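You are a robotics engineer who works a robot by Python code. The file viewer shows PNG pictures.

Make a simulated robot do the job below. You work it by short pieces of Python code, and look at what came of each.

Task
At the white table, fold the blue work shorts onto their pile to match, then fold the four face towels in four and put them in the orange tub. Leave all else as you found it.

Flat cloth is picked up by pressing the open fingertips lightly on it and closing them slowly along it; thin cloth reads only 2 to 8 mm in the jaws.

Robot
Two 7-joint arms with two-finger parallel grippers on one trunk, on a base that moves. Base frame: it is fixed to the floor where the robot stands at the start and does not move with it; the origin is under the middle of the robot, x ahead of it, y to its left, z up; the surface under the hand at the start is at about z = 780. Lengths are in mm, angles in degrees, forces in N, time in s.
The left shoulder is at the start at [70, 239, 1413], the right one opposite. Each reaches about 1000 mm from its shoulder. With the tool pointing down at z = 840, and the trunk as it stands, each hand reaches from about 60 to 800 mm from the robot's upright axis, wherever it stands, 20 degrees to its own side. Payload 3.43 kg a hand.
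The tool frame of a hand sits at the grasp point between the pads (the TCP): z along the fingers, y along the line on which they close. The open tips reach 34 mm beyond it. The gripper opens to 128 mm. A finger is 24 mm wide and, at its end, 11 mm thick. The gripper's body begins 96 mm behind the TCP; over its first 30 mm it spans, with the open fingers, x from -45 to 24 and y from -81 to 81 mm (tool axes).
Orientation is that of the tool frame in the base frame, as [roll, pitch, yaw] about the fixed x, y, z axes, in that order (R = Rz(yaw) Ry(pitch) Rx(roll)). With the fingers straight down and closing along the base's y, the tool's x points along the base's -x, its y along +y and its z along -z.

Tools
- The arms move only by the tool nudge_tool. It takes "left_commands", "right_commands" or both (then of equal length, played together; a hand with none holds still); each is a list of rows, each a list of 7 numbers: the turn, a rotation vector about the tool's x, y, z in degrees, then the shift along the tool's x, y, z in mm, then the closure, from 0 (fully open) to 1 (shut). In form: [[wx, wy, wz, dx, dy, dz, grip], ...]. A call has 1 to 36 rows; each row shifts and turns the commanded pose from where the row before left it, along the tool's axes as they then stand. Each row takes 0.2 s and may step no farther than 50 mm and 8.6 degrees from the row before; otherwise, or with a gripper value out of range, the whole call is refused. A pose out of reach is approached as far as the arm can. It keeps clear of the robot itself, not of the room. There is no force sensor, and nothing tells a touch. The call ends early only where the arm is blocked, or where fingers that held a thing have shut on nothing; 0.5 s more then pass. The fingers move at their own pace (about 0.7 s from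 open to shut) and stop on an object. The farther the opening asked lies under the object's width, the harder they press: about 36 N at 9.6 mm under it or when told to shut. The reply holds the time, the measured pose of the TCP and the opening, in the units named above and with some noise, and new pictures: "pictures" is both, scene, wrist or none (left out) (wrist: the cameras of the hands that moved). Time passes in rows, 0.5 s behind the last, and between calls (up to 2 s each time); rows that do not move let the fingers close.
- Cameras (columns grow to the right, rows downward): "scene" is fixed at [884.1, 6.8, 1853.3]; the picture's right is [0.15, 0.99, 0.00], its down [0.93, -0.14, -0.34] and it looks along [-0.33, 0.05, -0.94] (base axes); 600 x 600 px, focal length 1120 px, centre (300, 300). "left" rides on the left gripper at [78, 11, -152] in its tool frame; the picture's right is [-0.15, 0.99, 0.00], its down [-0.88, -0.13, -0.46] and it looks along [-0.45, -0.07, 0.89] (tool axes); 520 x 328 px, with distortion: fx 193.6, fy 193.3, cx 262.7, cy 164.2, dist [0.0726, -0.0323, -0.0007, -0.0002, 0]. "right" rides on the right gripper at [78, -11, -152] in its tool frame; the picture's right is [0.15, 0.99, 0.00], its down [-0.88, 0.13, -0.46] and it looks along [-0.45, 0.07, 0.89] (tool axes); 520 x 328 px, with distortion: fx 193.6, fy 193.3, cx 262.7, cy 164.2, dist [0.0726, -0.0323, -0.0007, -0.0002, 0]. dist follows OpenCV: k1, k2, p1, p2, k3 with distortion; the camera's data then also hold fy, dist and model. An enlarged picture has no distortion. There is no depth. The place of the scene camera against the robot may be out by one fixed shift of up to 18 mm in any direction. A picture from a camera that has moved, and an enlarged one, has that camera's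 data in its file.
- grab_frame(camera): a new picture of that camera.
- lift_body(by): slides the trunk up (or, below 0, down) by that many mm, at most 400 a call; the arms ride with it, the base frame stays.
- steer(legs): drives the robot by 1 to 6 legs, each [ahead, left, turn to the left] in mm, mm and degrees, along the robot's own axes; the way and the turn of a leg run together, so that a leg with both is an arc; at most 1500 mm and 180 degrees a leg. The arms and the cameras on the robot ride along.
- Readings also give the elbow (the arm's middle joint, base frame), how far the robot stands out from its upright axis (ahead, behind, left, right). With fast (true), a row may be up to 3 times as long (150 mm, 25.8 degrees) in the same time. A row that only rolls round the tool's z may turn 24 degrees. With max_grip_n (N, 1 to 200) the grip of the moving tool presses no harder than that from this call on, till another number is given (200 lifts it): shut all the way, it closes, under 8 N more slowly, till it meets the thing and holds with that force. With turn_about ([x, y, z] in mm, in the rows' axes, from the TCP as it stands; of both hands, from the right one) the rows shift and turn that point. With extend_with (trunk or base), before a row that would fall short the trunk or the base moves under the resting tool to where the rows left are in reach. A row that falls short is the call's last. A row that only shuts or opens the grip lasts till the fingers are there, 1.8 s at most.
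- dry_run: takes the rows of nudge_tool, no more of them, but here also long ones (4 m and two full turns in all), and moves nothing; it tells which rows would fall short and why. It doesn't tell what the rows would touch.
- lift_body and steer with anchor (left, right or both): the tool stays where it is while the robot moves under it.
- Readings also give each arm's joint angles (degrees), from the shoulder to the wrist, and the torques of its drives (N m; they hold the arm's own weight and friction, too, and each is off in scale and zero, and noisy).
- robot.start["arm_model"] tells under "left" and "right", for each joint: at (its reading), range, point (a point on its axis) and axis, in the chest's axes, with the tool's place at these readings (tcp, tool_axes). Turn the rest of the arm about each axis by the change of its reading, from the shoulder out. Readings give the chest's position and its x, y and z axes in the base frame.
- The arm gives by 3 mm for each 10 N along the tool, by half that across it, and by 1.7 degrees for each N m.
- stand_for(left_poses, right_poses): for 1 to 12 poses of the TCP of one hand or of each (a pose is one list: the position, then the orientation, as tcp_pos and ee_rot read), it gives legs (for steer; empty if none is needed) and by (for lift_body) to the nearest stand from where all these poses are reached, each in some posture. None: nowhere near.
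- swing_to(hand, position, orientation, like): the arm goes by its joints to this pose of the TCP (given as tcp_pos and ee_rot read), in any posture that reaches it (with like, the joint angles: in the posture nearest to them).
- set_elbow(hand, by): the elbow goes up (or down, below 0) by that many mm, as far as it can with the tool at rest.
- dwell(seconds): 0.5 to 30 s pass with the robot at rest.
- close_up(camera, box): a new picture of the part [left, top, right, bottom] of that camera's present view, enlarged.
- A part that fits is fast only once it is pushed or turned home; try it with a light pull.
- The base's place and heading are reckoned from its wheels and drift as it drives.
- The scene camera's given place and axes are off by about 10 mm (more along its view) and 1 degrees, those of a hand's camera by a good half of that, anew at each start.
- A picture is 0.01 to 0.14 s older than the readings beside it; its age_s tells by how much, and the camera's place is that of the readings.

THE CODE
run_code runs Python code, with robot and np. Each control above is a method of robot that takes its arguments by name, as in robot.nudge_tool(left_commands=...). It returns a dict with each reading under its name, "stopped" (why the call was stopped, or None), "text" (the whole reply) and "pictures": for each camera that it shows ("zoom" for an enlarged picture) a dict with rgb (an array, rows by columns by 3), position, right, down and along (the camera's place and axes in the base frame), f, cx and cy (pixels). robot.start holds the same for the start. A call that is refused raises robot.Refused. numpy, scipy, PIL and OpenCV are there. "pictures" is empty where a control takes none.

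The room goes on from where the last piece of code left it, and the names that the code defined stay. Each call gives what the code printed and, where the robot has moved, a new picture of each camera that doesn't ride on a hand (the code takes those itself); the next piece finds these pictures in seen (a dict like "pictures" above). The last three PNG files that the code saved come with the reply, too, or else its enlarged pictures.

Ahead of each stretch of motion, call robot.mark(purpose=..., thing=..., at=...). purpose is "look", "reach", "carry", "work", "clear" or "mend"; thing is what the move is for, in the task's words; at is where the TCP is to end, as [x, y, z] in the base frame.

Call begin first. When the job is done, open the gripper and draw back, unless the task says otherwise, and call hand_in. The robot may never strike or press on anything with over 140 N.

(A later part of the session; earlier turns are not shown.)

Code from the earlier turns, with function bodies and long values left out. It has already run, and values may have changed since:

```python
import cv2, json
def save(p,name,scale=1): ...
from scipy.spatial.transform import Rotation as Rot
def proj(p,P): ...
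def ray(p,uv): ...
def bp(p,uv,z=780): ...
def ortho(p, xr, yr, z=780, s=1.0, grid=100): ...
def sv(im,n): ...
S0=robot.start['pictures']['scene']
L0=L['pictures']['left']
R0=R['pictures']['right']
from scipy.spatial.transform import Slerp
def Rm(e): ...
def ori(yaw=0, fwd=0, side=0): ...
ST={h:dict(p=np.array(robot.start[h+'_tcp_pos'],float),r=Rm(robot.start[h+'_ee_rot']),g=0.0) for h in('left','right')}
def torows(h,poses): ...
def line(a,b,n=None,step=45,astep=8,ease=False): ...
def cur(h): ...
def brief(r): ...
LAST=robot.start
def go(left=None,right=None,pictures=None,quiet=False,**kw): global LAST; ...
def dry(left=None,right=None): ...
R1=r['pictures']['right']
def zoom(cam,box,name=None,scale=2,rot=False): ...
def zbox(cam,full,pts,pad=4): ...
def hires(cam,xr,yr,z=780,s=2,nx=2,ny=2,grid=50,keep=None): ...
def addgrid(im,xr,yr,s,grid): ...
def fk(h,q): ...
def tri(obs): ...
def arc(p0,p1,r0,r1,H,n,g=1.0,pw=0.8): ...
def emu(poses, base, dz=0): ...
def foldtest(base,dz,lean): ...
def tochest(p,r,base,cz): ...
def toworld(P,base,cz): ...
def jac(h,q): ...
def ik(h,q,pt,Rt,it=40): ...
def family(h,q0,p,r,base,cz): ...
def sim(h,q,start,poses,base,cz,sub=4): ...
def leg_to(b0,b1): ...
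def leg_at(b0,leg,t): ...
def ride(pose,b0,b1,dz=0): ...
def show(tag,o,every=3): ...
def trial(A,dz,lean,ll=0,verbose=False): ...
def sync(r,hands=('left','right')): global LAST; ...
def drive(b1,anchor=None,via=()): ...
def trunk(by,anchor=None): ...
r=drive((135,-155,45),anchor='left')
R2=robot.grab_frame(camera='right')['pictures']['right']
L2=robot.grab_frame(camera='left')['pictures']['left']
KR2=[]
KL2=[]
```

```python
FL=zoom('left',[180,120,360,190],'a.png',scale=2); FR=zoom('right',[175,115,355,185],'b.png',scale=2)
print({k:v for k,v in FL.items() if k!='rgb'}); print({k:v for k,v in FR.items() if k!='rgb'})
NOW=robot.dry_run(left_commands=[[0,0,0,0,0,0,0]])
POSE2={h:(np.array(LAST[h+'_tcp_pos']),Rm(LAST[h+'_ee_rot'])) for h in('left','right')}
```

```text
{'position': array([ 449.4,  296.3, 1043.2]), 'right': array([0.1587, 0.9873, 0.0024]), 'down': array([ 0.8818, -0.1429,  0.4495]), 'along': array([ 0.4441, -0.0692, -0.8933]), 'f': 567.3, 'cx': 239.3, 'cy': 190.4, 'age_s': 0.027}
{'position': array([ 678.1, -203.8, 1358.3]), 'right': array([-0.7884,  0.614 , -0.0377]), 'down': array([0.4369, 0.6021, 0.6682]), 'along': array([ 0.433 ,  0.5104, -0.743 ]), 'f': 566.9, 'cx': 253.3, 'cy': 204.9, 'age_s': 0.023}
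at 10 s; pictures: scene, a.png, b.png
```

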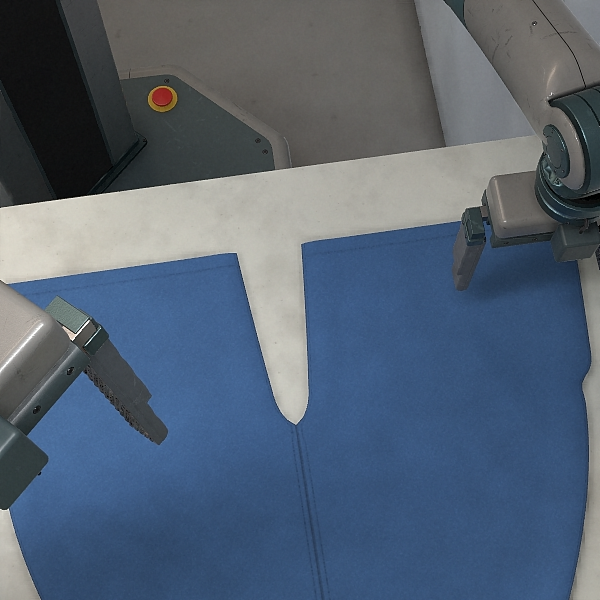

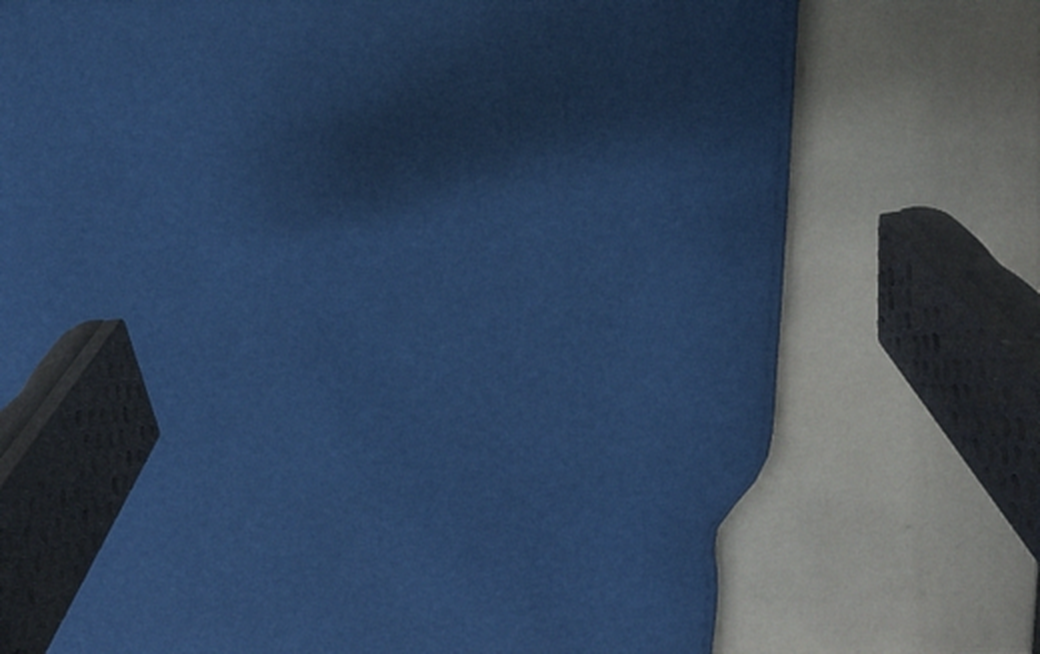

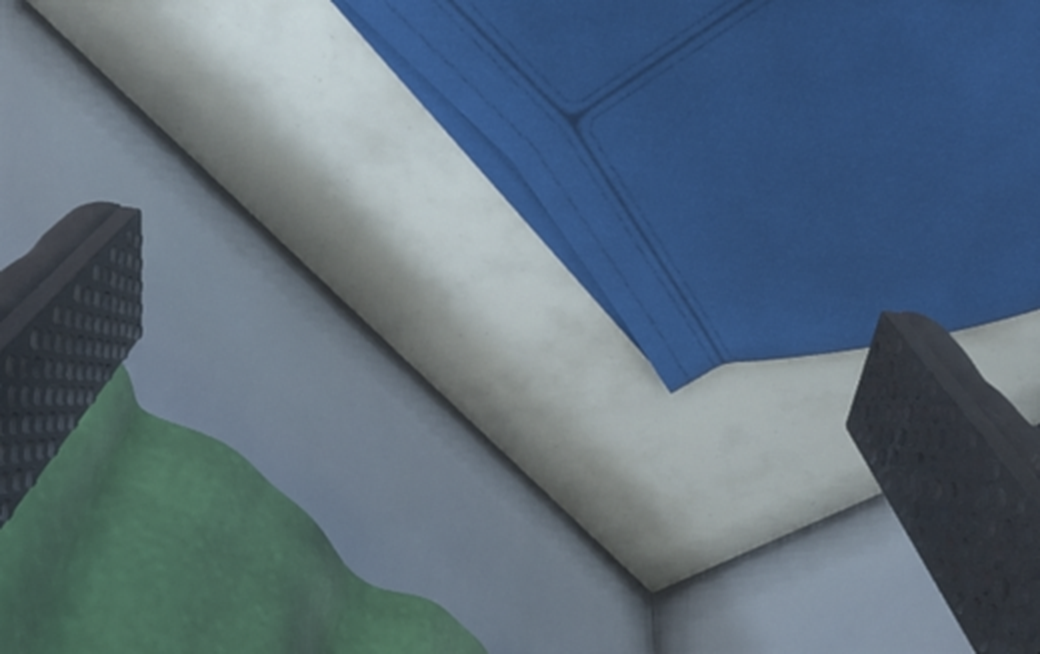

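```python
from scipy.optimize import least_squares
def corr(p,c):
    A=np.array([p['right'],p['down'],p['along']]).T
    A2=A@Rot.from_rotvec(np.radians(c[3:6])).as_matrix()
    return {**p,'position':np.array(p['position'])+A@c[:3],'right':A2[:,0],'down':A2[:,1],'along':A2[:,2]}
def o2uv(p,px,top,left,s,z): return proj(p,[top-px[1]/s,left-px[0]/s,z])
h2=lambda u,v:((u+.5)/2-.5,(v+.5)/2-.5)
OB=[]
for n,px in dict(hemLo=(108,822),hemLi=(483,820),hemRi=(572,819),hemRo=(938,815),crotch=(525,575),tc=(37,34),wL=(250,181),wR=(778,186)).items(): OB.append(('right',0,R1,n,o2uv(R1,px,1060,450,1.3,780)))
for n,px in dict(crotch=(614,657),tc=(56,30),wL=(309,217),wR=(910,220)).items(): OB.append(('right',1,R2,n,o2uv(R2,px,1060,450,1.5,782)))
for n,px in dict(hemLi=(861,49),hemLo=(896,227)).items(): OB.append(('right',1,R2,n,h2(*px)))
for n,px in dict(hemLo=(231,641),hemLi=(806,641),hemRi=(941,641),crotch=(874,261)).items(): OB.append(('left',1,L2,n,o2uv(L2,px,760,480,2,782)))
for n,px in dict(hemLo=(637,98),hemLi=(166,178),hemRi=(65,197),crotch=(256,424)).items(): OB.append(('left',0,L0,n,h2(*px)))
for n,px in dict(hemRo=(381,116),hemRi=(710,166),hemLi=(787,177)).items(): OB.append(('right',0,R0,n,h2(*px)))
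for n,px in dict(hemLi=(302,244),hemRi=(237,253),crotch=(296,425)).items(): OB.append(('scene',0,S0,n,px))
TIPS={'left':(FL,[((122,319),(1,-1)),((160,435),(-1,-1)),((879,214),(1,1)),((879,340),(-1,1))]),'right':(FR,[((141,209),(1,-1)),((142,335),(-1,-1)),((884,311),(1,1)),((846,427),(-1,1))])}
names=['hemLo','hemLi','hemRi','hemRo','crotch','tc','wL','wR']; init=np.array([[432,367],[432,79],[432,11],[432,-271],[620,46],[1038,420],[915,250],[915,-150.]])
def res(v,show=False):
    cs=dict(left=v[0:6],right=v[6:12],scene=v[12:18]); dr=v[18:21]; zc=v[21]; w=v[22]; zw=v[23]; P=v[24:].reshape(-1,2); out=[]
    for cam,st,p,n,uv in OB:
        X=np.r_[P[names.index(n)],zc-2 if n=='tc' else zc+zw if n in('wL','wR') else zc]
        if st: X=Rot.from_euler('z',dr[2],degrees=True).apply(X-[130,-157,0])+[130+dr[0],-157+dr[1],0]
        e=(proj(corr(p,cs[cam]),X)-uv)/(1.0 if cam=='scene' else 0.5); out+=list(e)
        if show: print(cam,st,n,e.round(1))
    for h,(p,l) in TIPS.items():
        for px,(sx,sy) in l:
            X=POSE2[h][0]+POSE2[h][1].apply([sx*w,sy*64,34]); e=(proj(corr(p,cs[h]),X)-h2(*px))/1.5; out+=list(e)
            if show: print(h,'tip',e.round(1))
    for h in('left','right'): out+=list(cs[h][:3]/4)+list(cs[h][3:]/0.5)
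    out+=list(cs['scene'][:3]/12)+list(cs['scene'][3:]/0.8)+list(dr/[5,5,.6])+[(zc-782)/5,(w-12)/1,(zw-3)/3]
    return np.array(out)
v0=np.r_[np.zeros(21),782,12,3,init.ravel()]
s=least_squares(res,v0,loss='soft_l1'); v=s.x; res(v,True)
print(v[:6].round(2),v[6:12].round(2),v[12:18].round(2),'drift',v[18:21].round(2),'z',v[21:24].round(1)); print(dict(zip(names,v[24:].reshape(-1,2).round(1).tolist())))
CAL=dict(left=v[0:6],right=v[6:12],scene=v[12:18])
```

```text
right 0 hemLo [-1.1  0. ]
right 0 hemLi [0.4 0.6]
right 0 hemRi [0.4 0.4]
right 0 hemRo [-0.7 -0. ]
right 0 crotch [0.2 0.9]
right 0 tc [0.1 0.7]
right 0 wL [ 0.3 -1. ]
right 0 wR [1.  0.2]
right 1 crotch [ 0.2 -1.5]
right 1 tc [ 0.2 -0.5]
right 1 wL [-0.8  0.2]
right 1 wR [-0.3 -0.3]
right 1 hemLi [-0.6 -3.2]
right 1 hemLo [-0.1  0.2]
left 1 hemLo [ 0.1 -0.8]
left 1 hemLi [ 1.4 -0.2]
left 1 hemRi [0.3 0.5]
left 1 crotch [-0.1  0.1]
left 0 hemLo [-0.   0.4]
left 0 hemLi [-0.7 -0.1]
left 0 hemRi [-0.7 -0.9]
left 0 crotch [0.3 0.4]
right 0 hemRo [ 0.4 -0.1]
right 0 hemRi [0.3 0.5]
right 0 hemLi [-0.2 -0.1]
scene 0 hemLi [0.3 0.1]
scene 0 hemRi [-0.4  0.1]
scene 0 crotch [ 0.1 -0.3]
left tip [0.5 0.2]
left tip [0.1 0.1]
left tip [-0.3 -0.2]
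left tip [-0.5  0.1]
right tip [0.2 0. ]
right tip [-0.1  0.1]
right tip [-0.4  0. ]
right tip [0. 0.]
[-2.02 -4.9   5.01  0.34 -0.55 -0.  ] [-1.57  2.3   3.78  0.34 -0.07  0.11] [ 1.45 -5.17  3.8   0.28  0.04 -0.32] drift [ 0.81 -2.18 -0.34] z [777.5  11.6   3.2]
{'hemLo': [431.3, 364.3], 'hemLi': [432.1, 78.7], 'hemRi': [432.5, 9.9], 'hemRo': [434.7, -273.6], 'crotch': [621.1, 45.2], 'tc': [1038.4, 419.3], 'wL': [915.2, 247.6], 'wR': [914.0, -151.1]}
at 10 s; pictures: none, as the robot has not moved
```

```python
def G(w): return float(np.clip(1-w/128,0,1))
def bez(start,ctrl,end,n=None,step=42,astep=7.5,ease=0.5,rs=(0,1),gs=(0,1)):
    P=np.array([start[0],*ctrl,end[0]],float); t=np.linspace(0,1,300); from math import comb
    m=len(P)-1; C=sum(comb(m,i)*((1-t)**(m-i)*t**i)[:,None]*P[i] for i in range(m+1))
    s=np.r_[0,np.cumsum(np.linalg.norm(np.diff(C,axis=0),axis=1))]; ang=np.degrees((start[1].inv()*end[1]).magnitude())
    k=1+0.5*ease
    if n is None: n=max(1,int(np.ceil(k*max(s[-1]/step,ang/astep/(rs[1]-rs[0])))))
    sl=Slerp([0,1],Rot.concatenate([start[1],end[1]])); out=[]
    for i in range(1,n+1):
        u=i/n; u=(1-ease)*u+ease*u*u*(3-2*u)
        p=np.array([np.interp(u*s[-1],s,C[:,j]) for j in range(3)]) if s[-1]>1e-6 else P[-1]
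        ur=float(np.clip((u-rs[0])/(rs[1]-rs[0]),0,1)); ug=float(np.clip((u-gs[0])/(gs[1]-gs[0]),0,1))
        out.append((p,sl(ur),start[2]+(end[2]-start[2])*ug))
    return out
def check(h,poses,every=None):
    b=LAST['robot x, y, heading']; o=sim(h,np.array(LAST[h+'_joint angles']),cur(h),poses,b,LAST['chest position'][2],sub=2)
    E=np.array([x[2][3] for x in o]); Q=np.array([x[0] for x in o])
    print(h,'rows',len(o),'maxerr',round(max(x[1] for x in o)),'elbow min',E.min(0).round(),'max',E.max(0).round(),'qend',Q[-1].round())
    return o
def pic(cam): return corr(robot.grab_frame(camera=cam)['pictures'][cam],CAL[cam])
def hires(cam,xr,yr,z=780,s=2,nx=2,ny=2,grid=50,keep=None):
    raw=robot.grab_frame(camera=cam)['pictures'][cam]; full=corr(raw,CAL[cam])
    out=ortho(full,xr,yr,z,s,0); xs=np.linspace(xr[1],xr[0],nx+1); ys=np.linspace(yr[1],yr[0],ny+1); zs=[]
    for i in range(nx):
        for j in range(ny):
            pts=[[x,y,z] for x in np.linspace(*xs[i:i+2],4) for y in np.linspace(*ys[j:j+2],4)]
            try: p=corr(robot.close_up(camera=cam,box=zbox(cam,full,pts))['pictures']['zoom'],CAL[cam])
            except Exception as e: print(e); continue
            zs.append(p); im=ortho(p,xr,yr,z,s,0)
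            m=ortho({**p,'rgb':np.full_like(p['rgb'],255)},xr,yr,z,s,0)[...,0]==255
            r0,r1=int(round((xr[1]-xs[i])*s)),int(round((xr[1]-xs[i+1])*s)); c0,c1=int(round((yr[1]-ys[j])*s)),int(round((yr[1]-ys[j+1])*s))
            mm=np.zeros_like(m); mm[r0:r1,c0:c1]=True; mm&=m; out[mm]=im[mm]
    if keep is not None: keep.extend(zs)
    return addgrid(out,xr,yr,s,grid) if grid else out
r=trunk(-55)
pr=bez(cur('right'),[[750,-20,950],[850,213,890]],([892,213,836],ori(0,17),G(46)))
pl=bez(cur('left'),[[470,320,850]],([456,330,832],ori(),G(46)),n=len(pr))
check('left',pl); check('right',pr); dry(pl,pr)
```

```text
t 11.3 stopped None
  left [525.6, 284.0, 837.3] [179.9, -0.3, 179.3] w 128.0 err [0. 0. 0.] 0.0 q [29.9, -0.2, -31.8, 82.6, 15.7, -108.1, -11.4] elb [200.0, 213.0, 1001.0]
  right [754.1, -116.1, 1176.6] [-179.9, 15.0, -136.0] w 128.0 err [0. 0. 0.] 0.0 q [85.9, 77.6, -76.2, 132.1, -96.5, 89.1, -125.9] elb [724.0, -494.0, 1358.0]
  base [130.5, -156.7, 44.0] chest [137.4, -158.4, 1358.3]
left rows 16 maxerr 0 elbow min [137. 213. 986.] max [ 198.  236. 1001.] qend [  25.    7.  -28.   90.   19. -109.  -14.]
right rows 16 maxerr 0 elbow min [ 677. -489. 1182.] max [ 762.  -72. 1352.] qend [  65.   15.  -85.   39. -122.   65. -104.]
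every row is in reach
at 11 s; pictures: scene
```

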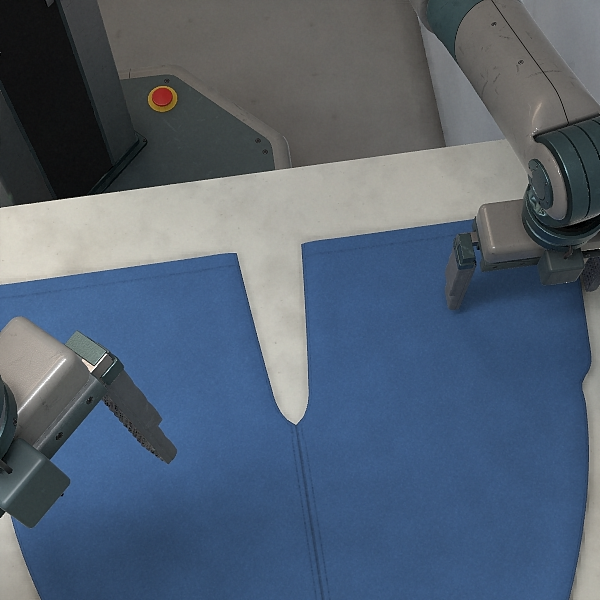

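```python
r=go(pl,pr,pictures='wrist')
print(r['left_joint torques'],r['right_joint torques'])
def tips(im,h,xr,yr,s,z=780):
    p=np.array(LAST[h+'_tcp_pos']); R=Rm(LAST[h+'_ee_rot']); w=LAST[h+'_width']/2
    for sg in(1,-1):
        C=[p+R.apply([x,sg*y,34]) for x,y in((12,w),(-12,w),(-12,w+11),(12,w+11))]
        cv2.polylines(im,[np.array([[(yr[1]-c[1])*s,(xr[1]-c[0])*s] for c in C]).round().astype(np.int32)],True,(255,0,255),1)
    return im
def view(h,xr,yr,name,z=780,s=4,grid=20,nx=1,ny=1):
    im=hires(h,xr,yr,z=z,s=s,nx=nx,ny=ny,grid=grid)
    for k in('left','right'): tips(im,k,xr,yr,s)
    sv(im,name); return im
view('left',(400,560),(220,440),'a.png'); view('right',(820,980),(100,320),'b.png'); save(r['pictures']['right'],'c.png',2)
```

```text
t 15.8 stopped None
  left [454.3, 330.1, 832.1] [179.9, 0.3, 179.8] w 45.9 err [-1.7  0.1  0.1] 0.4 q [25.1, 8.0, -28.1, 91.5, 19.1, -109.3, -14.3] elb [135.0, 237.0, 986.0]
  right [892.4, 214.3, 835.5] [-180.0, 17.0, 179.9] w 45.9 err [ 0.4  1.3 -0.5] 0.1 q [65.0, 14.7, -84.3, 38.8, -122.5, 65.5, -103.9] elb [679.0, -72.0, 1184.0]
  base [130.5, -156.7, 44.0] chest [137.1, -155.8, 1359.2]
[18.94, -0.04, 5.22, 9.26, -0.07, 0.27, 0.01] [33.17, 0.84, 5.1, 2.21, -0.16, 0.1, 0.03]
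at 16 s; pictures: scene, a.png, b.png, c.png
```

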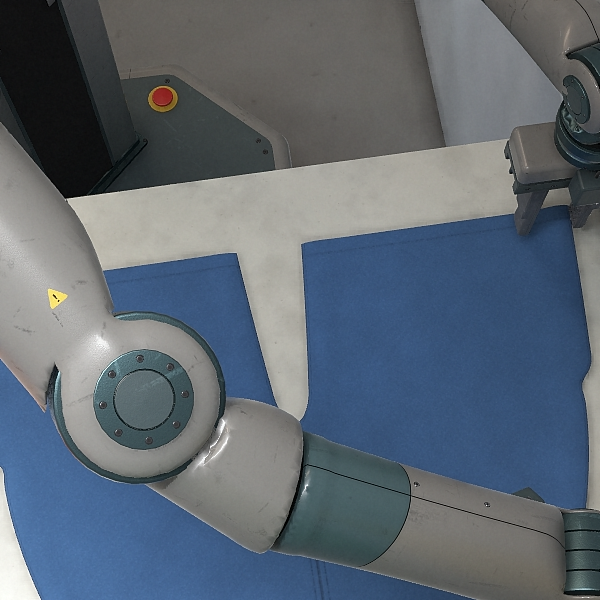

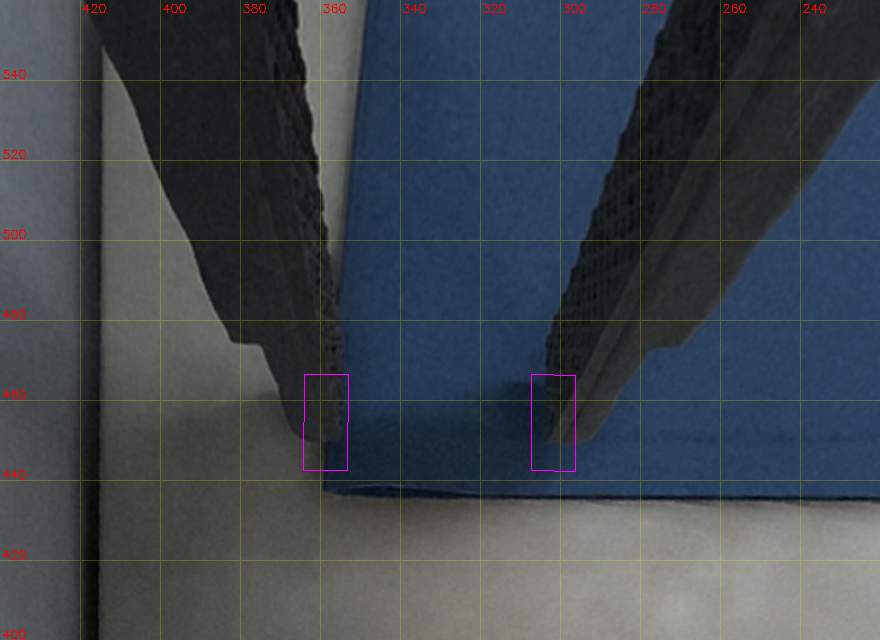

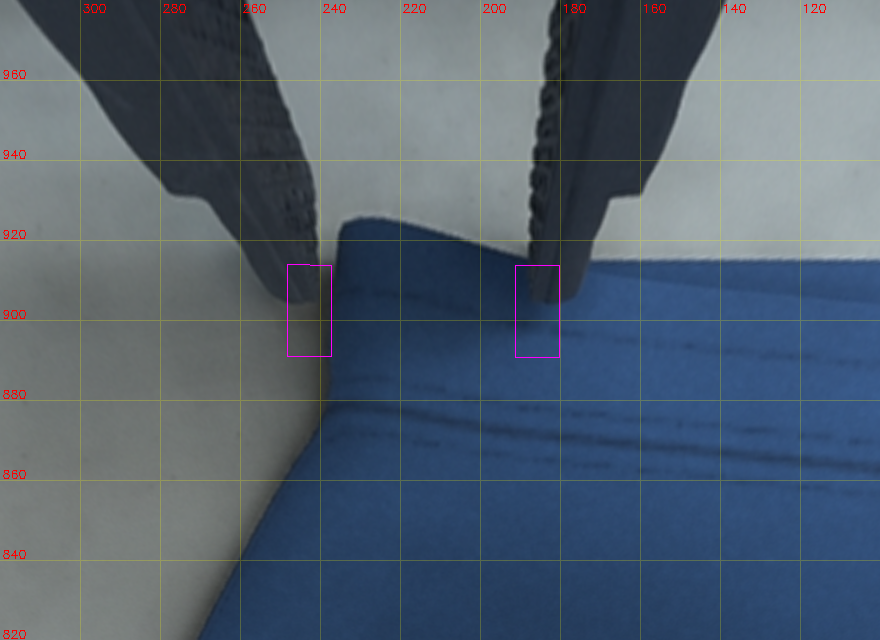

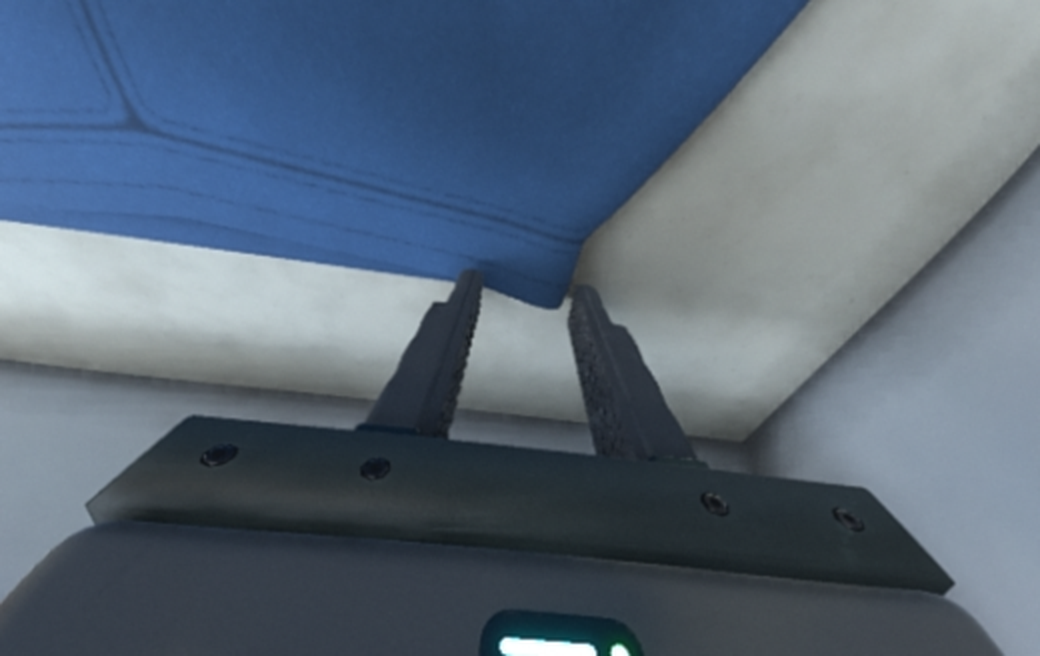

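```python
pl=bez(cur('left'),[],([457,330,813],ori(),G(46)),n=4); pr=bez(cur('right'),[],([890,214,815],ori(0,17),G(46)),n=4)
r=go(pl,pr); print(r['left_joint torques'],r['right_joint torques'])
view('left',(400,560),(220,440),'a.png'); view('right',(820,980),(100,320),'b.png');
```

```text
t 17.1 stopped None
  left [455.3, 330.3, 816.3] [180.0, 0.1, 179.8] w 45.9 err [-1.7  0.3  3.3] 0.2 q [24.9, 7.8, -28.4, 88.8, 18.7, -106.8, -14.8] elb [135.0, 234.0, 985.0]
  right [890.9, 215.5, 818.8] [-179.8, 17.1, 179.9] w 45.9 err [0.9 1.5 3.8] 0.3 q [64.0, 11.9, -84.3, 32.7, -122.1, 62.9, -106.3] elb [665.0, -58.0, 1176.0]
  base [130.5, -156.7, 44.0] chest [135.3, -157.0, 1359.6]
[16.55, -1.31, 4.14, 7.05, 0.1, 0.53, -0.04] [28.27, -1.17, 3.99, 2.44, 0.55, -0.22, 0.02]
at 17 s; pictures: scene, a.png, b.png
```

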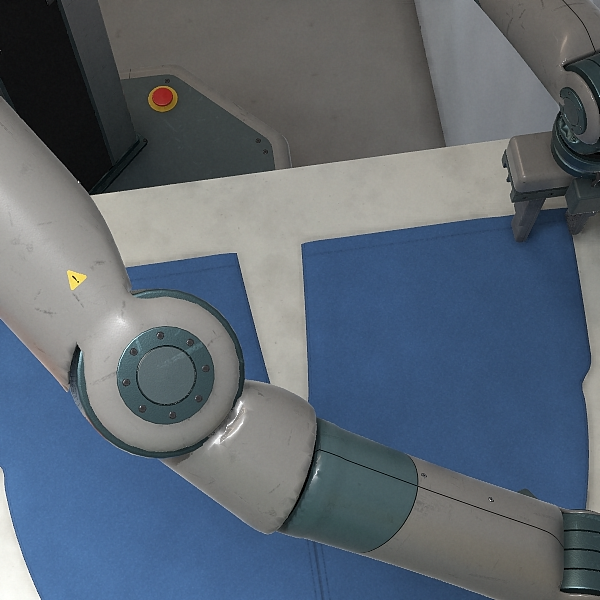

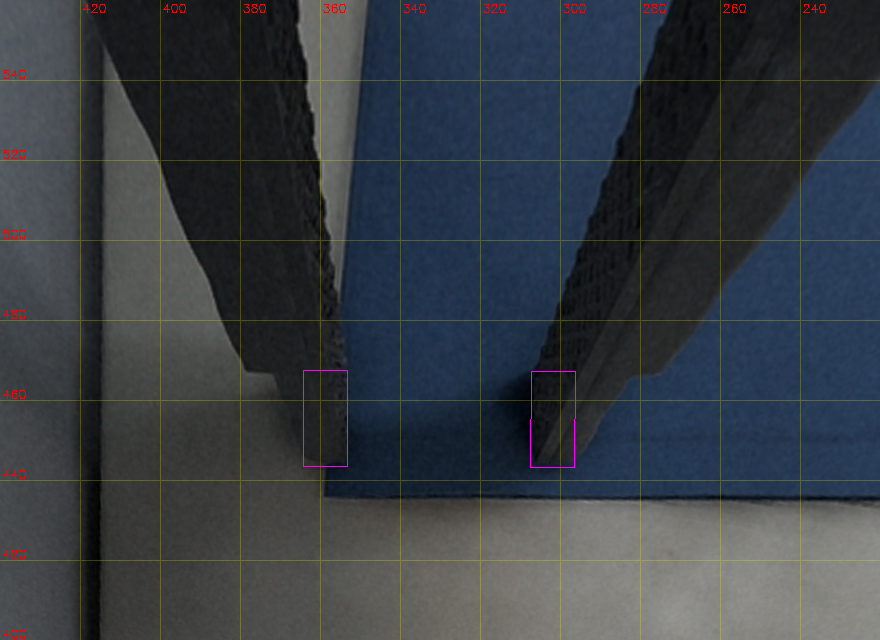

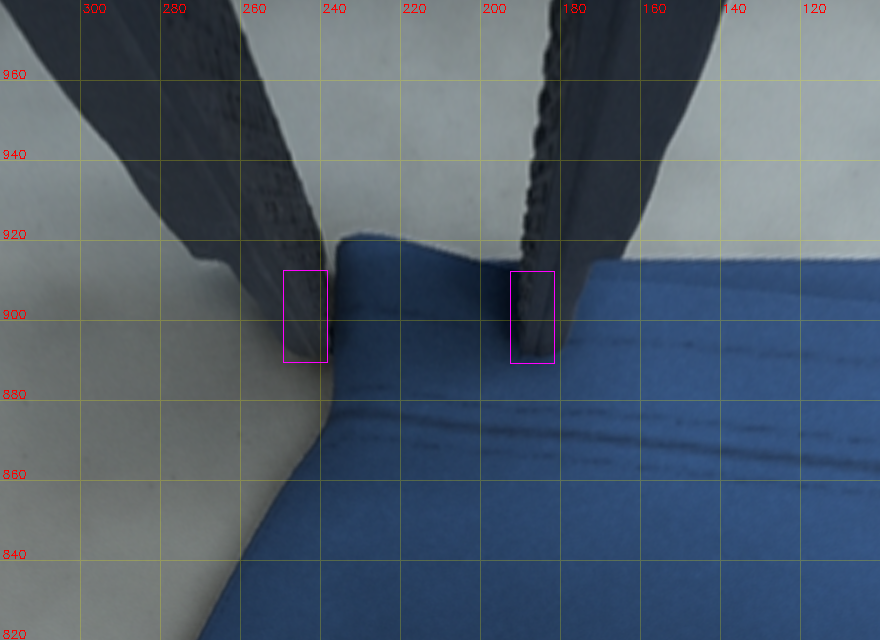

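```python
def pinch(h,dxy,n=7,dz=0,hold=2):
    p,R,g=cur(h); out=[]
    for i in range(1,n+1):
        u=i/n; out.append((p+np.array([dxy[0]*u,dxy[1]*u,dz*min(1,2*u)]),R,g+(1-g)*u))
    return out+[out[-1]]*hold
robot.mark(purpose='work',thing='blue work shorts',at=[457,311,814])
r=go(pinch('left',(0,-19),dz=1.2),pinch('right',(0,-19),dz=1.5),pictures='wrist')
zoom('left',[190,100,350,200],'a.png',rot=True); zoom('right',[180,100,340,200],'b.png',rot=True);
```

```text
t 18.9 stopped None
  left [456.4, 313.5, 816.6] [-180.0, 0.3, 179.9] w 8.1 err [-0.6  2.5  2.4] 0.3 q [23.8, 7.0, -29.1, 90.7, 18.0, -107.6, -13.4] elb [134.0, 225.0, 980.0]
  right [889.8, 198.7, 819.3] [179.6, 17.1, 179.9] w 7.8 err [-0.2  3.7  2.8] 0.4 q [63.4, 16.9, -85.0, 41.9, -123.3, 64.2, -102.1] elb [685.0, -89.0, 1175.0]
  base [130.5, -156.7, 44.0] chest [136.2, -156.5, 1359.3]
at 19 s; pictures: scene, a.png, b.png
```

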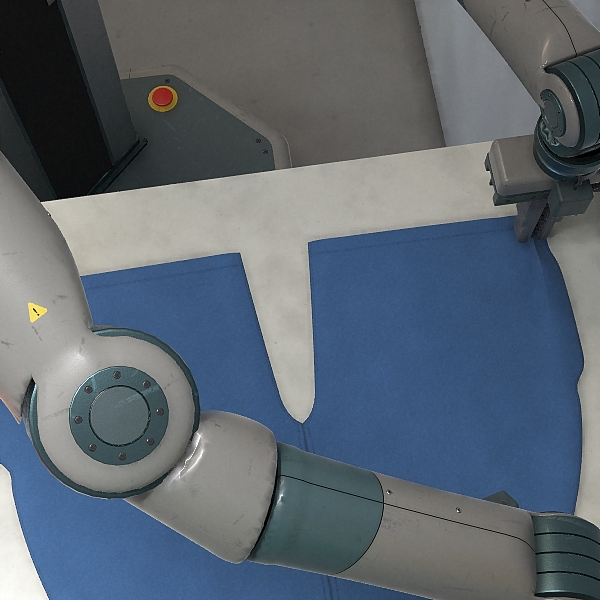

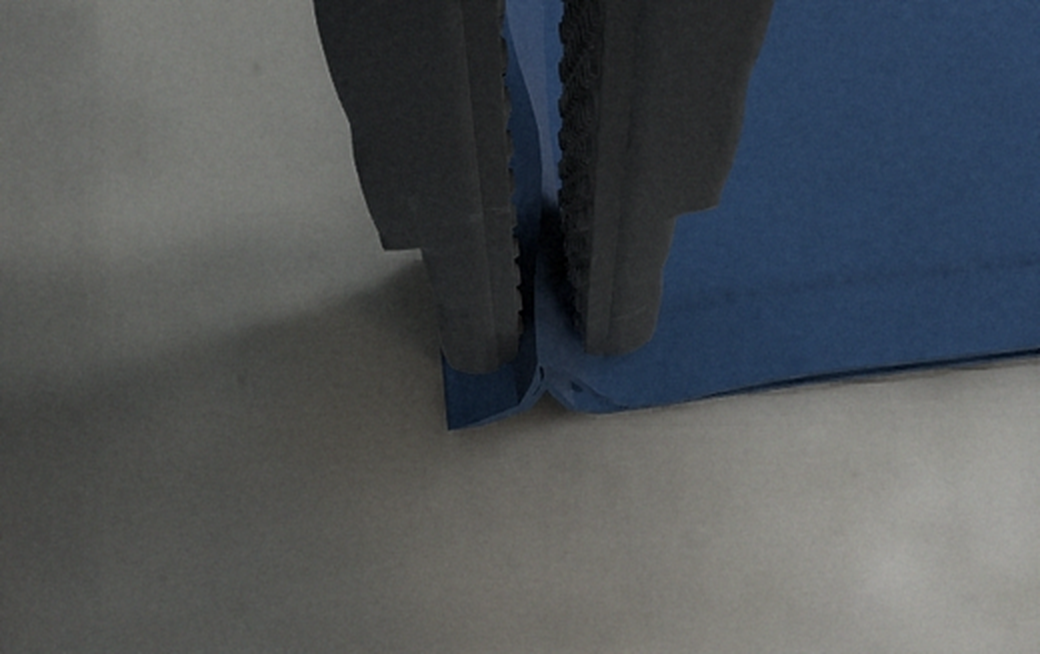

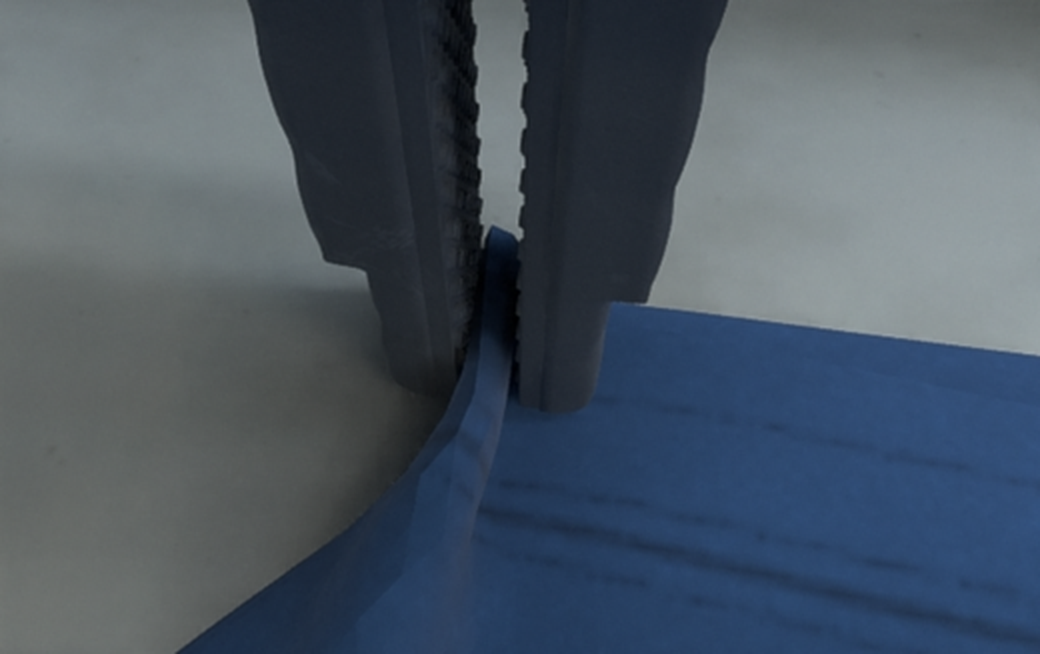

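```python
pl=bez(cur('left'),[[457,295,905]],([457,195,965],ori(0,10),1),n=8)
pr=bez(cur('right'),[[888,188,870]],([883,138,898],ori(0,26),1),n=8)
check('left',pl); check('right',pr)
robot.mark(purpose='work',thing='blue work shorts',at=[457,-209,835])
r=go(pl,pr,pictures='wrist')
save(r['pictures']['left'],'a.png',2); save(r['pictures']['right'],'b.png',2)
```

```text
left rows 8 maxerr 0 elbow min [126. 222. 979.] max [ 142.  306. 1030.] qend [  35.   15.  -52.  119.   40. -115.   25.]
right rows 8 maxerr 0 elbow min [ 687. -186. 1176.] max [ 737.  -97. 1210.] qend [  66.   33.  -89.   75. -133.   75.  -84.]
t 21.9 stopped None
  left [456.0, 195.4, 964.9] [179.9, 10.0, -179.9] w 4.6 err [-1.   0.4 -0.1] 0.2 q [35.3, 15.2, -50.9, 120.3, 39.6, -115.6, 24.6] elb [142.0, 304.0, 1027.0]
  right [883.8, 139.2, 897.7] [-180.0, 26.0, -179.9] w 7.6 err [ 0.8  1.2 -0.3] 0.1 q [67.1, 32.3, -88.8, 75.6, -133.5, 75.7, -83.8] elb [741.0, -185.0, 1211.0]
  base [130.5, -156.7, 44.0] chest [137.2, -156.4, 1357.9]
at 22 s; pictures: scene, a.png, b.png
```

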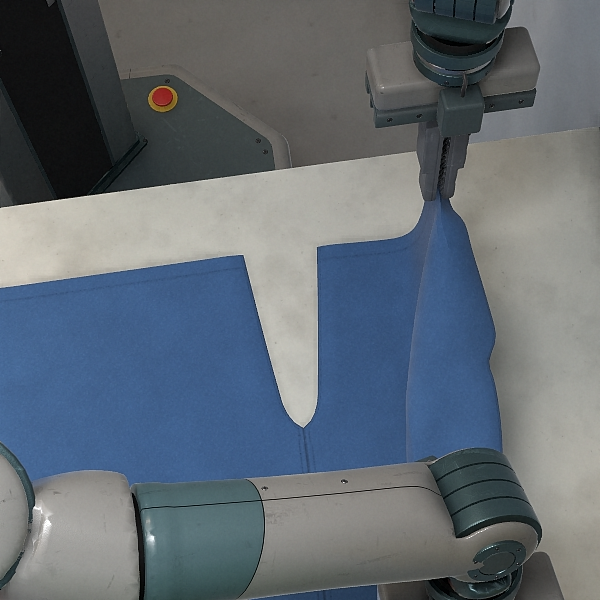

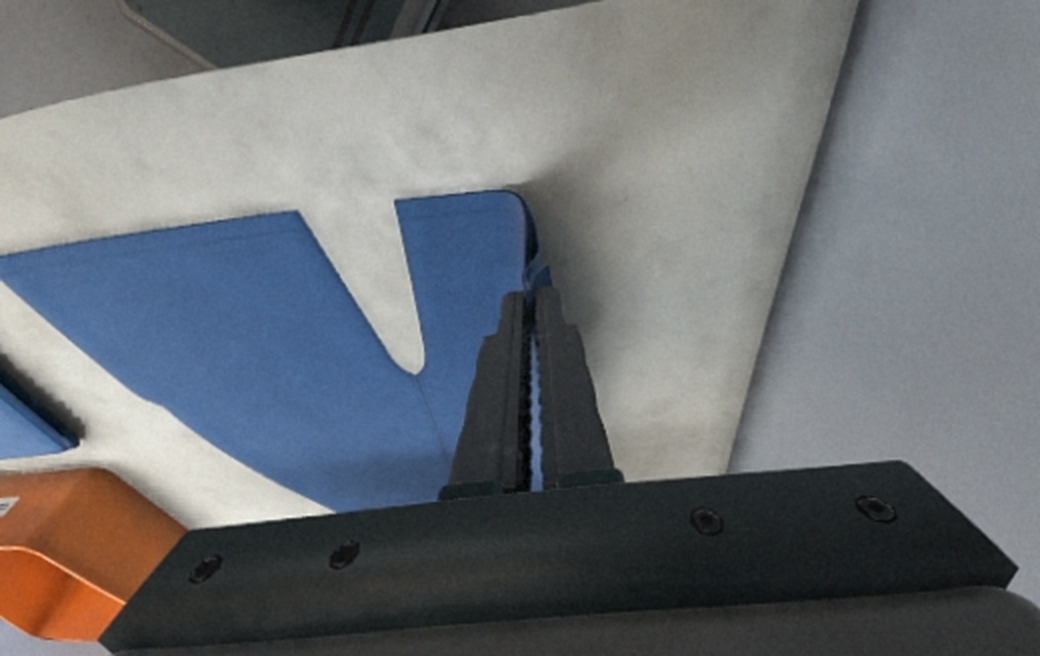

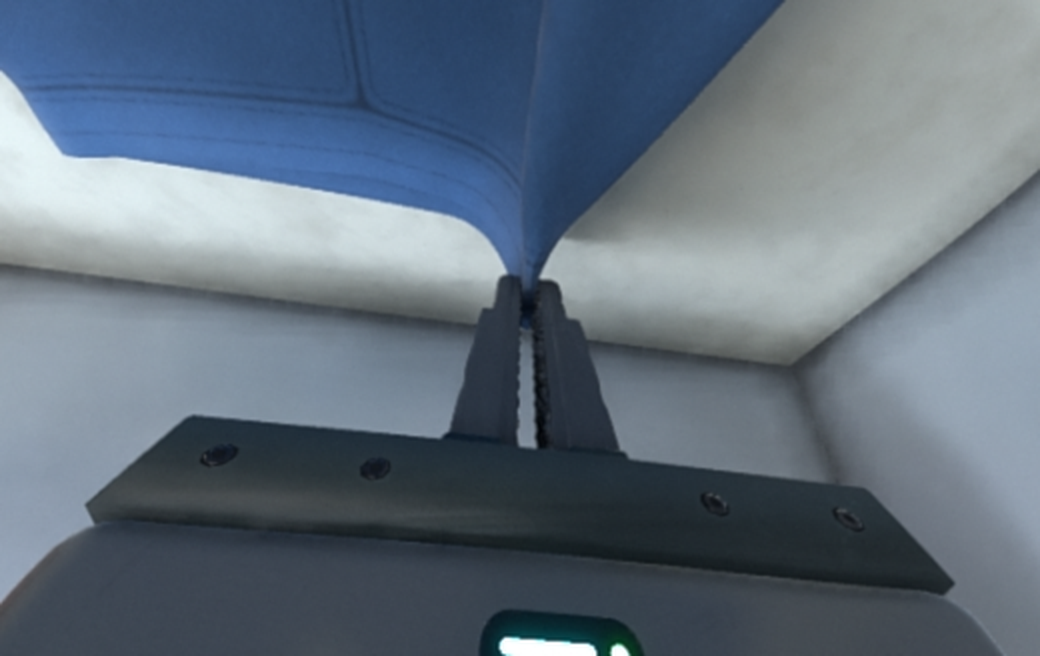

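```python
b=LAST['robot x, y, heading']
r=drive((b[0],b[1]-170,b[2]))
save(robot.grab_frame(camera='left')['pictures']['left'],'a.png',2); save(robot.grab_frame(camera='right')['pictures']['right'],'b.png',2)
```

```text
t 24.2 stopped None
  left [456.7, 24.3, 965.1] [179.9, 10.0, -179.8] w 4.6 err [0. 0. 0.] 0.0 q [35.2, 15.1, -50.9, 120.4, 39.6, -115.6, 24.7] elb [143.0, 133.0, 1027.0]
  right [884.7, -31.4, 897.5] [-180.0, 26.0, -179.8] w 7.6 err [0. 0. 0.] 0.0 q [67.1, 32.3, -88.8, 75.6, -133.5, 75.7, -83.8] elb [742.0, -356.0, 1211.0]
  base [130.0, -330.0, 44.1] chest [138.3, -327.5, 1357.9]
at 24 s; pictures: scene, a.png, b.png
```

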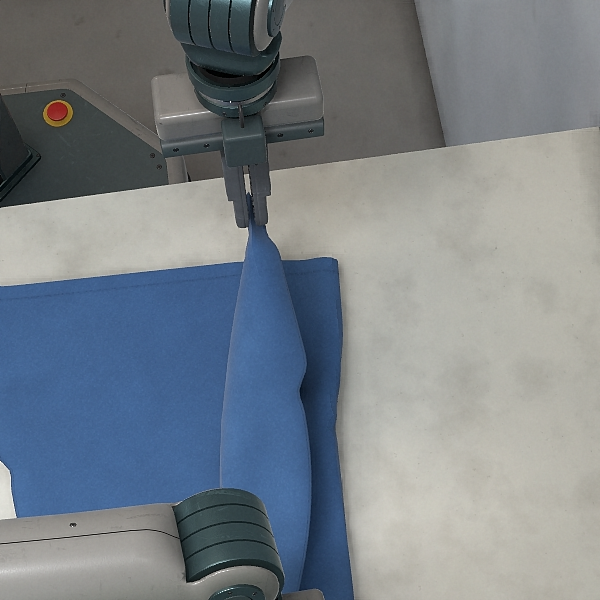

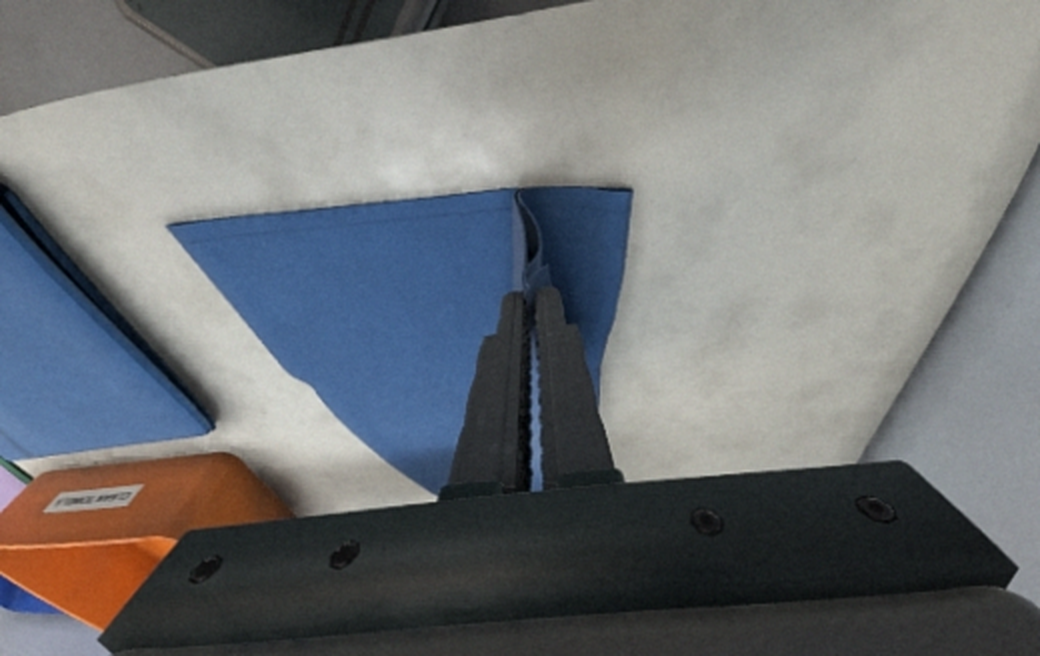

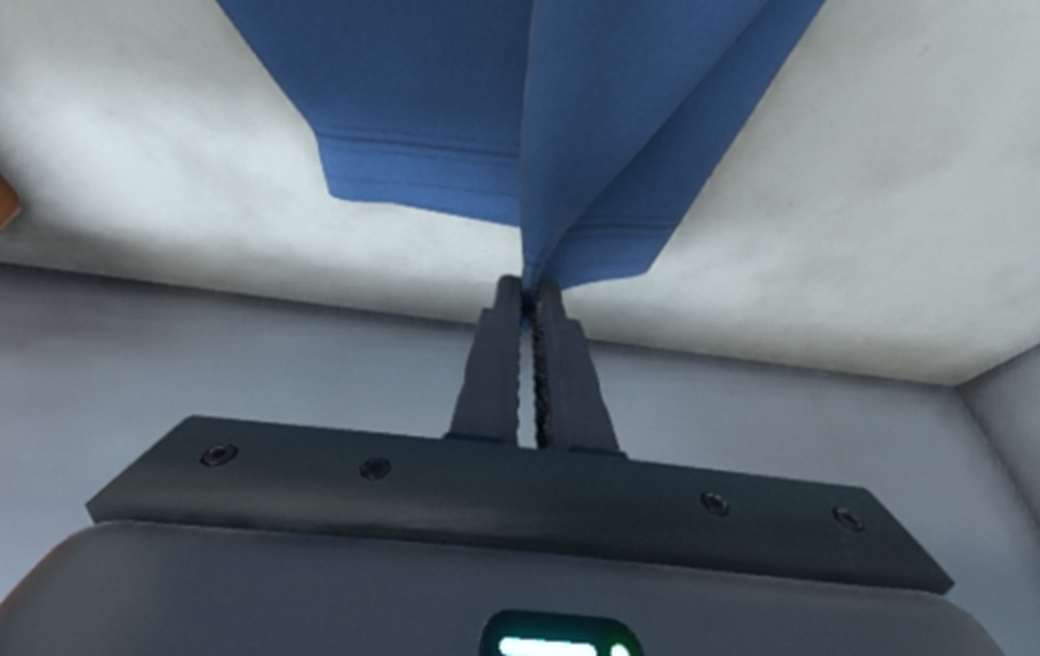

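```python
view('left',(380,760),(-400,150),'a.png',z=782,s=2,grid=50,ny=2); view('right',(680,1000),(-300,150),'b.png',z=782,s=2,grid=50,ny=2);
```

```text
at 24 s; pictures: a.png, b.png
```

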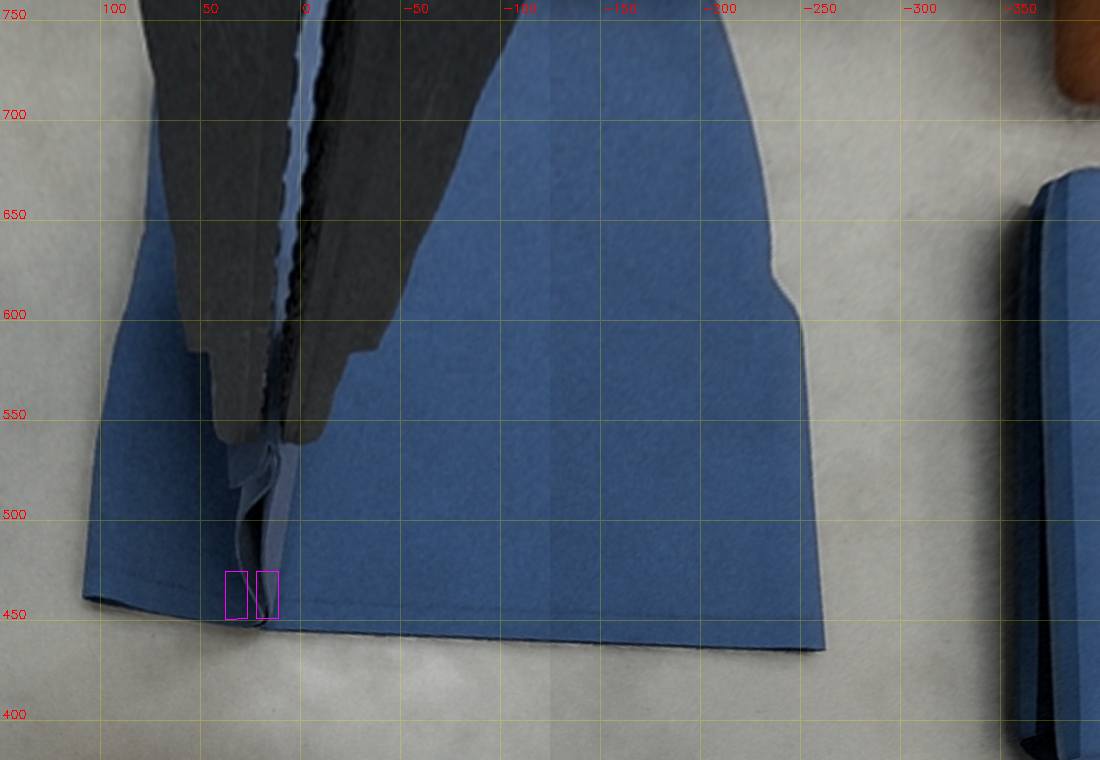

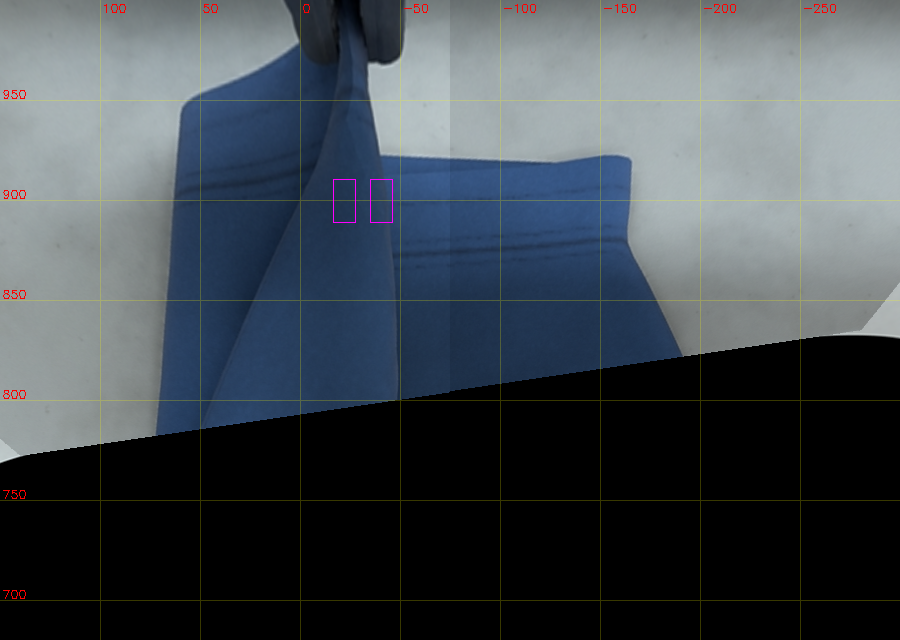

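```python
pl=bez(cur('left'),[[457,-120,955],[457,-185,880]],([457,-205,829],ori(-1,0),1),n=12)
pr=bez(cur('right'),[[885,-80,890]],([888,-112,832],ori(-1,17),1),n=12)
check('left',pl); check('right',pr); dry(pl,pr)
r=go(pl,pr,pictures='wrist')
view('left',(380,760),(-400,150),'a.png',z=785,s=2,grid=50,ny=2); view('right',(760,1000),(-300,150),'b.png',z=785,s=2,grid=50,ny=2);
```

```text
left rows 12 maxerr 0 elbow min [148.  10. 994.] max [ 207.  132. 1035.] qend [  30.   -2.  -80.  102.   31. -107.   43.]
right rows 12 maxerr 0 elbow min [ 738. -416. 1189.] max [ 742. -361. 1210.] qend [  61.   39.  -88.   74. -126.   67.  -91.]
every row is in reach
t 27.2 stopped None
  left [457.8, -205.5, 829.7] [179.7, 0.1, 179.2] w 4.9 err [ 0.8 -0.5  0.7] 0.4 q [44.8, -0.9, -94.8, 102.9, 44.5, -96.5, 58.3] elb [260.0, 69.0, 1052.9]
  right [888.3, -112.6, 832.3] [179.7, 17.4, 178.9] w 7.6 err [ 0.3 -0.6  0.3] 0.5 q [61.2, 39.5, -87.7, 75.4, -127.1, 68.0, -89.1] elb [744.0, -418.0, 1190.0]
  base [130.0, -330.0, 44.1] chest [139.0, -329.2, 1358.1]
at 27 s; pictures: scene, a.png, b.png
```

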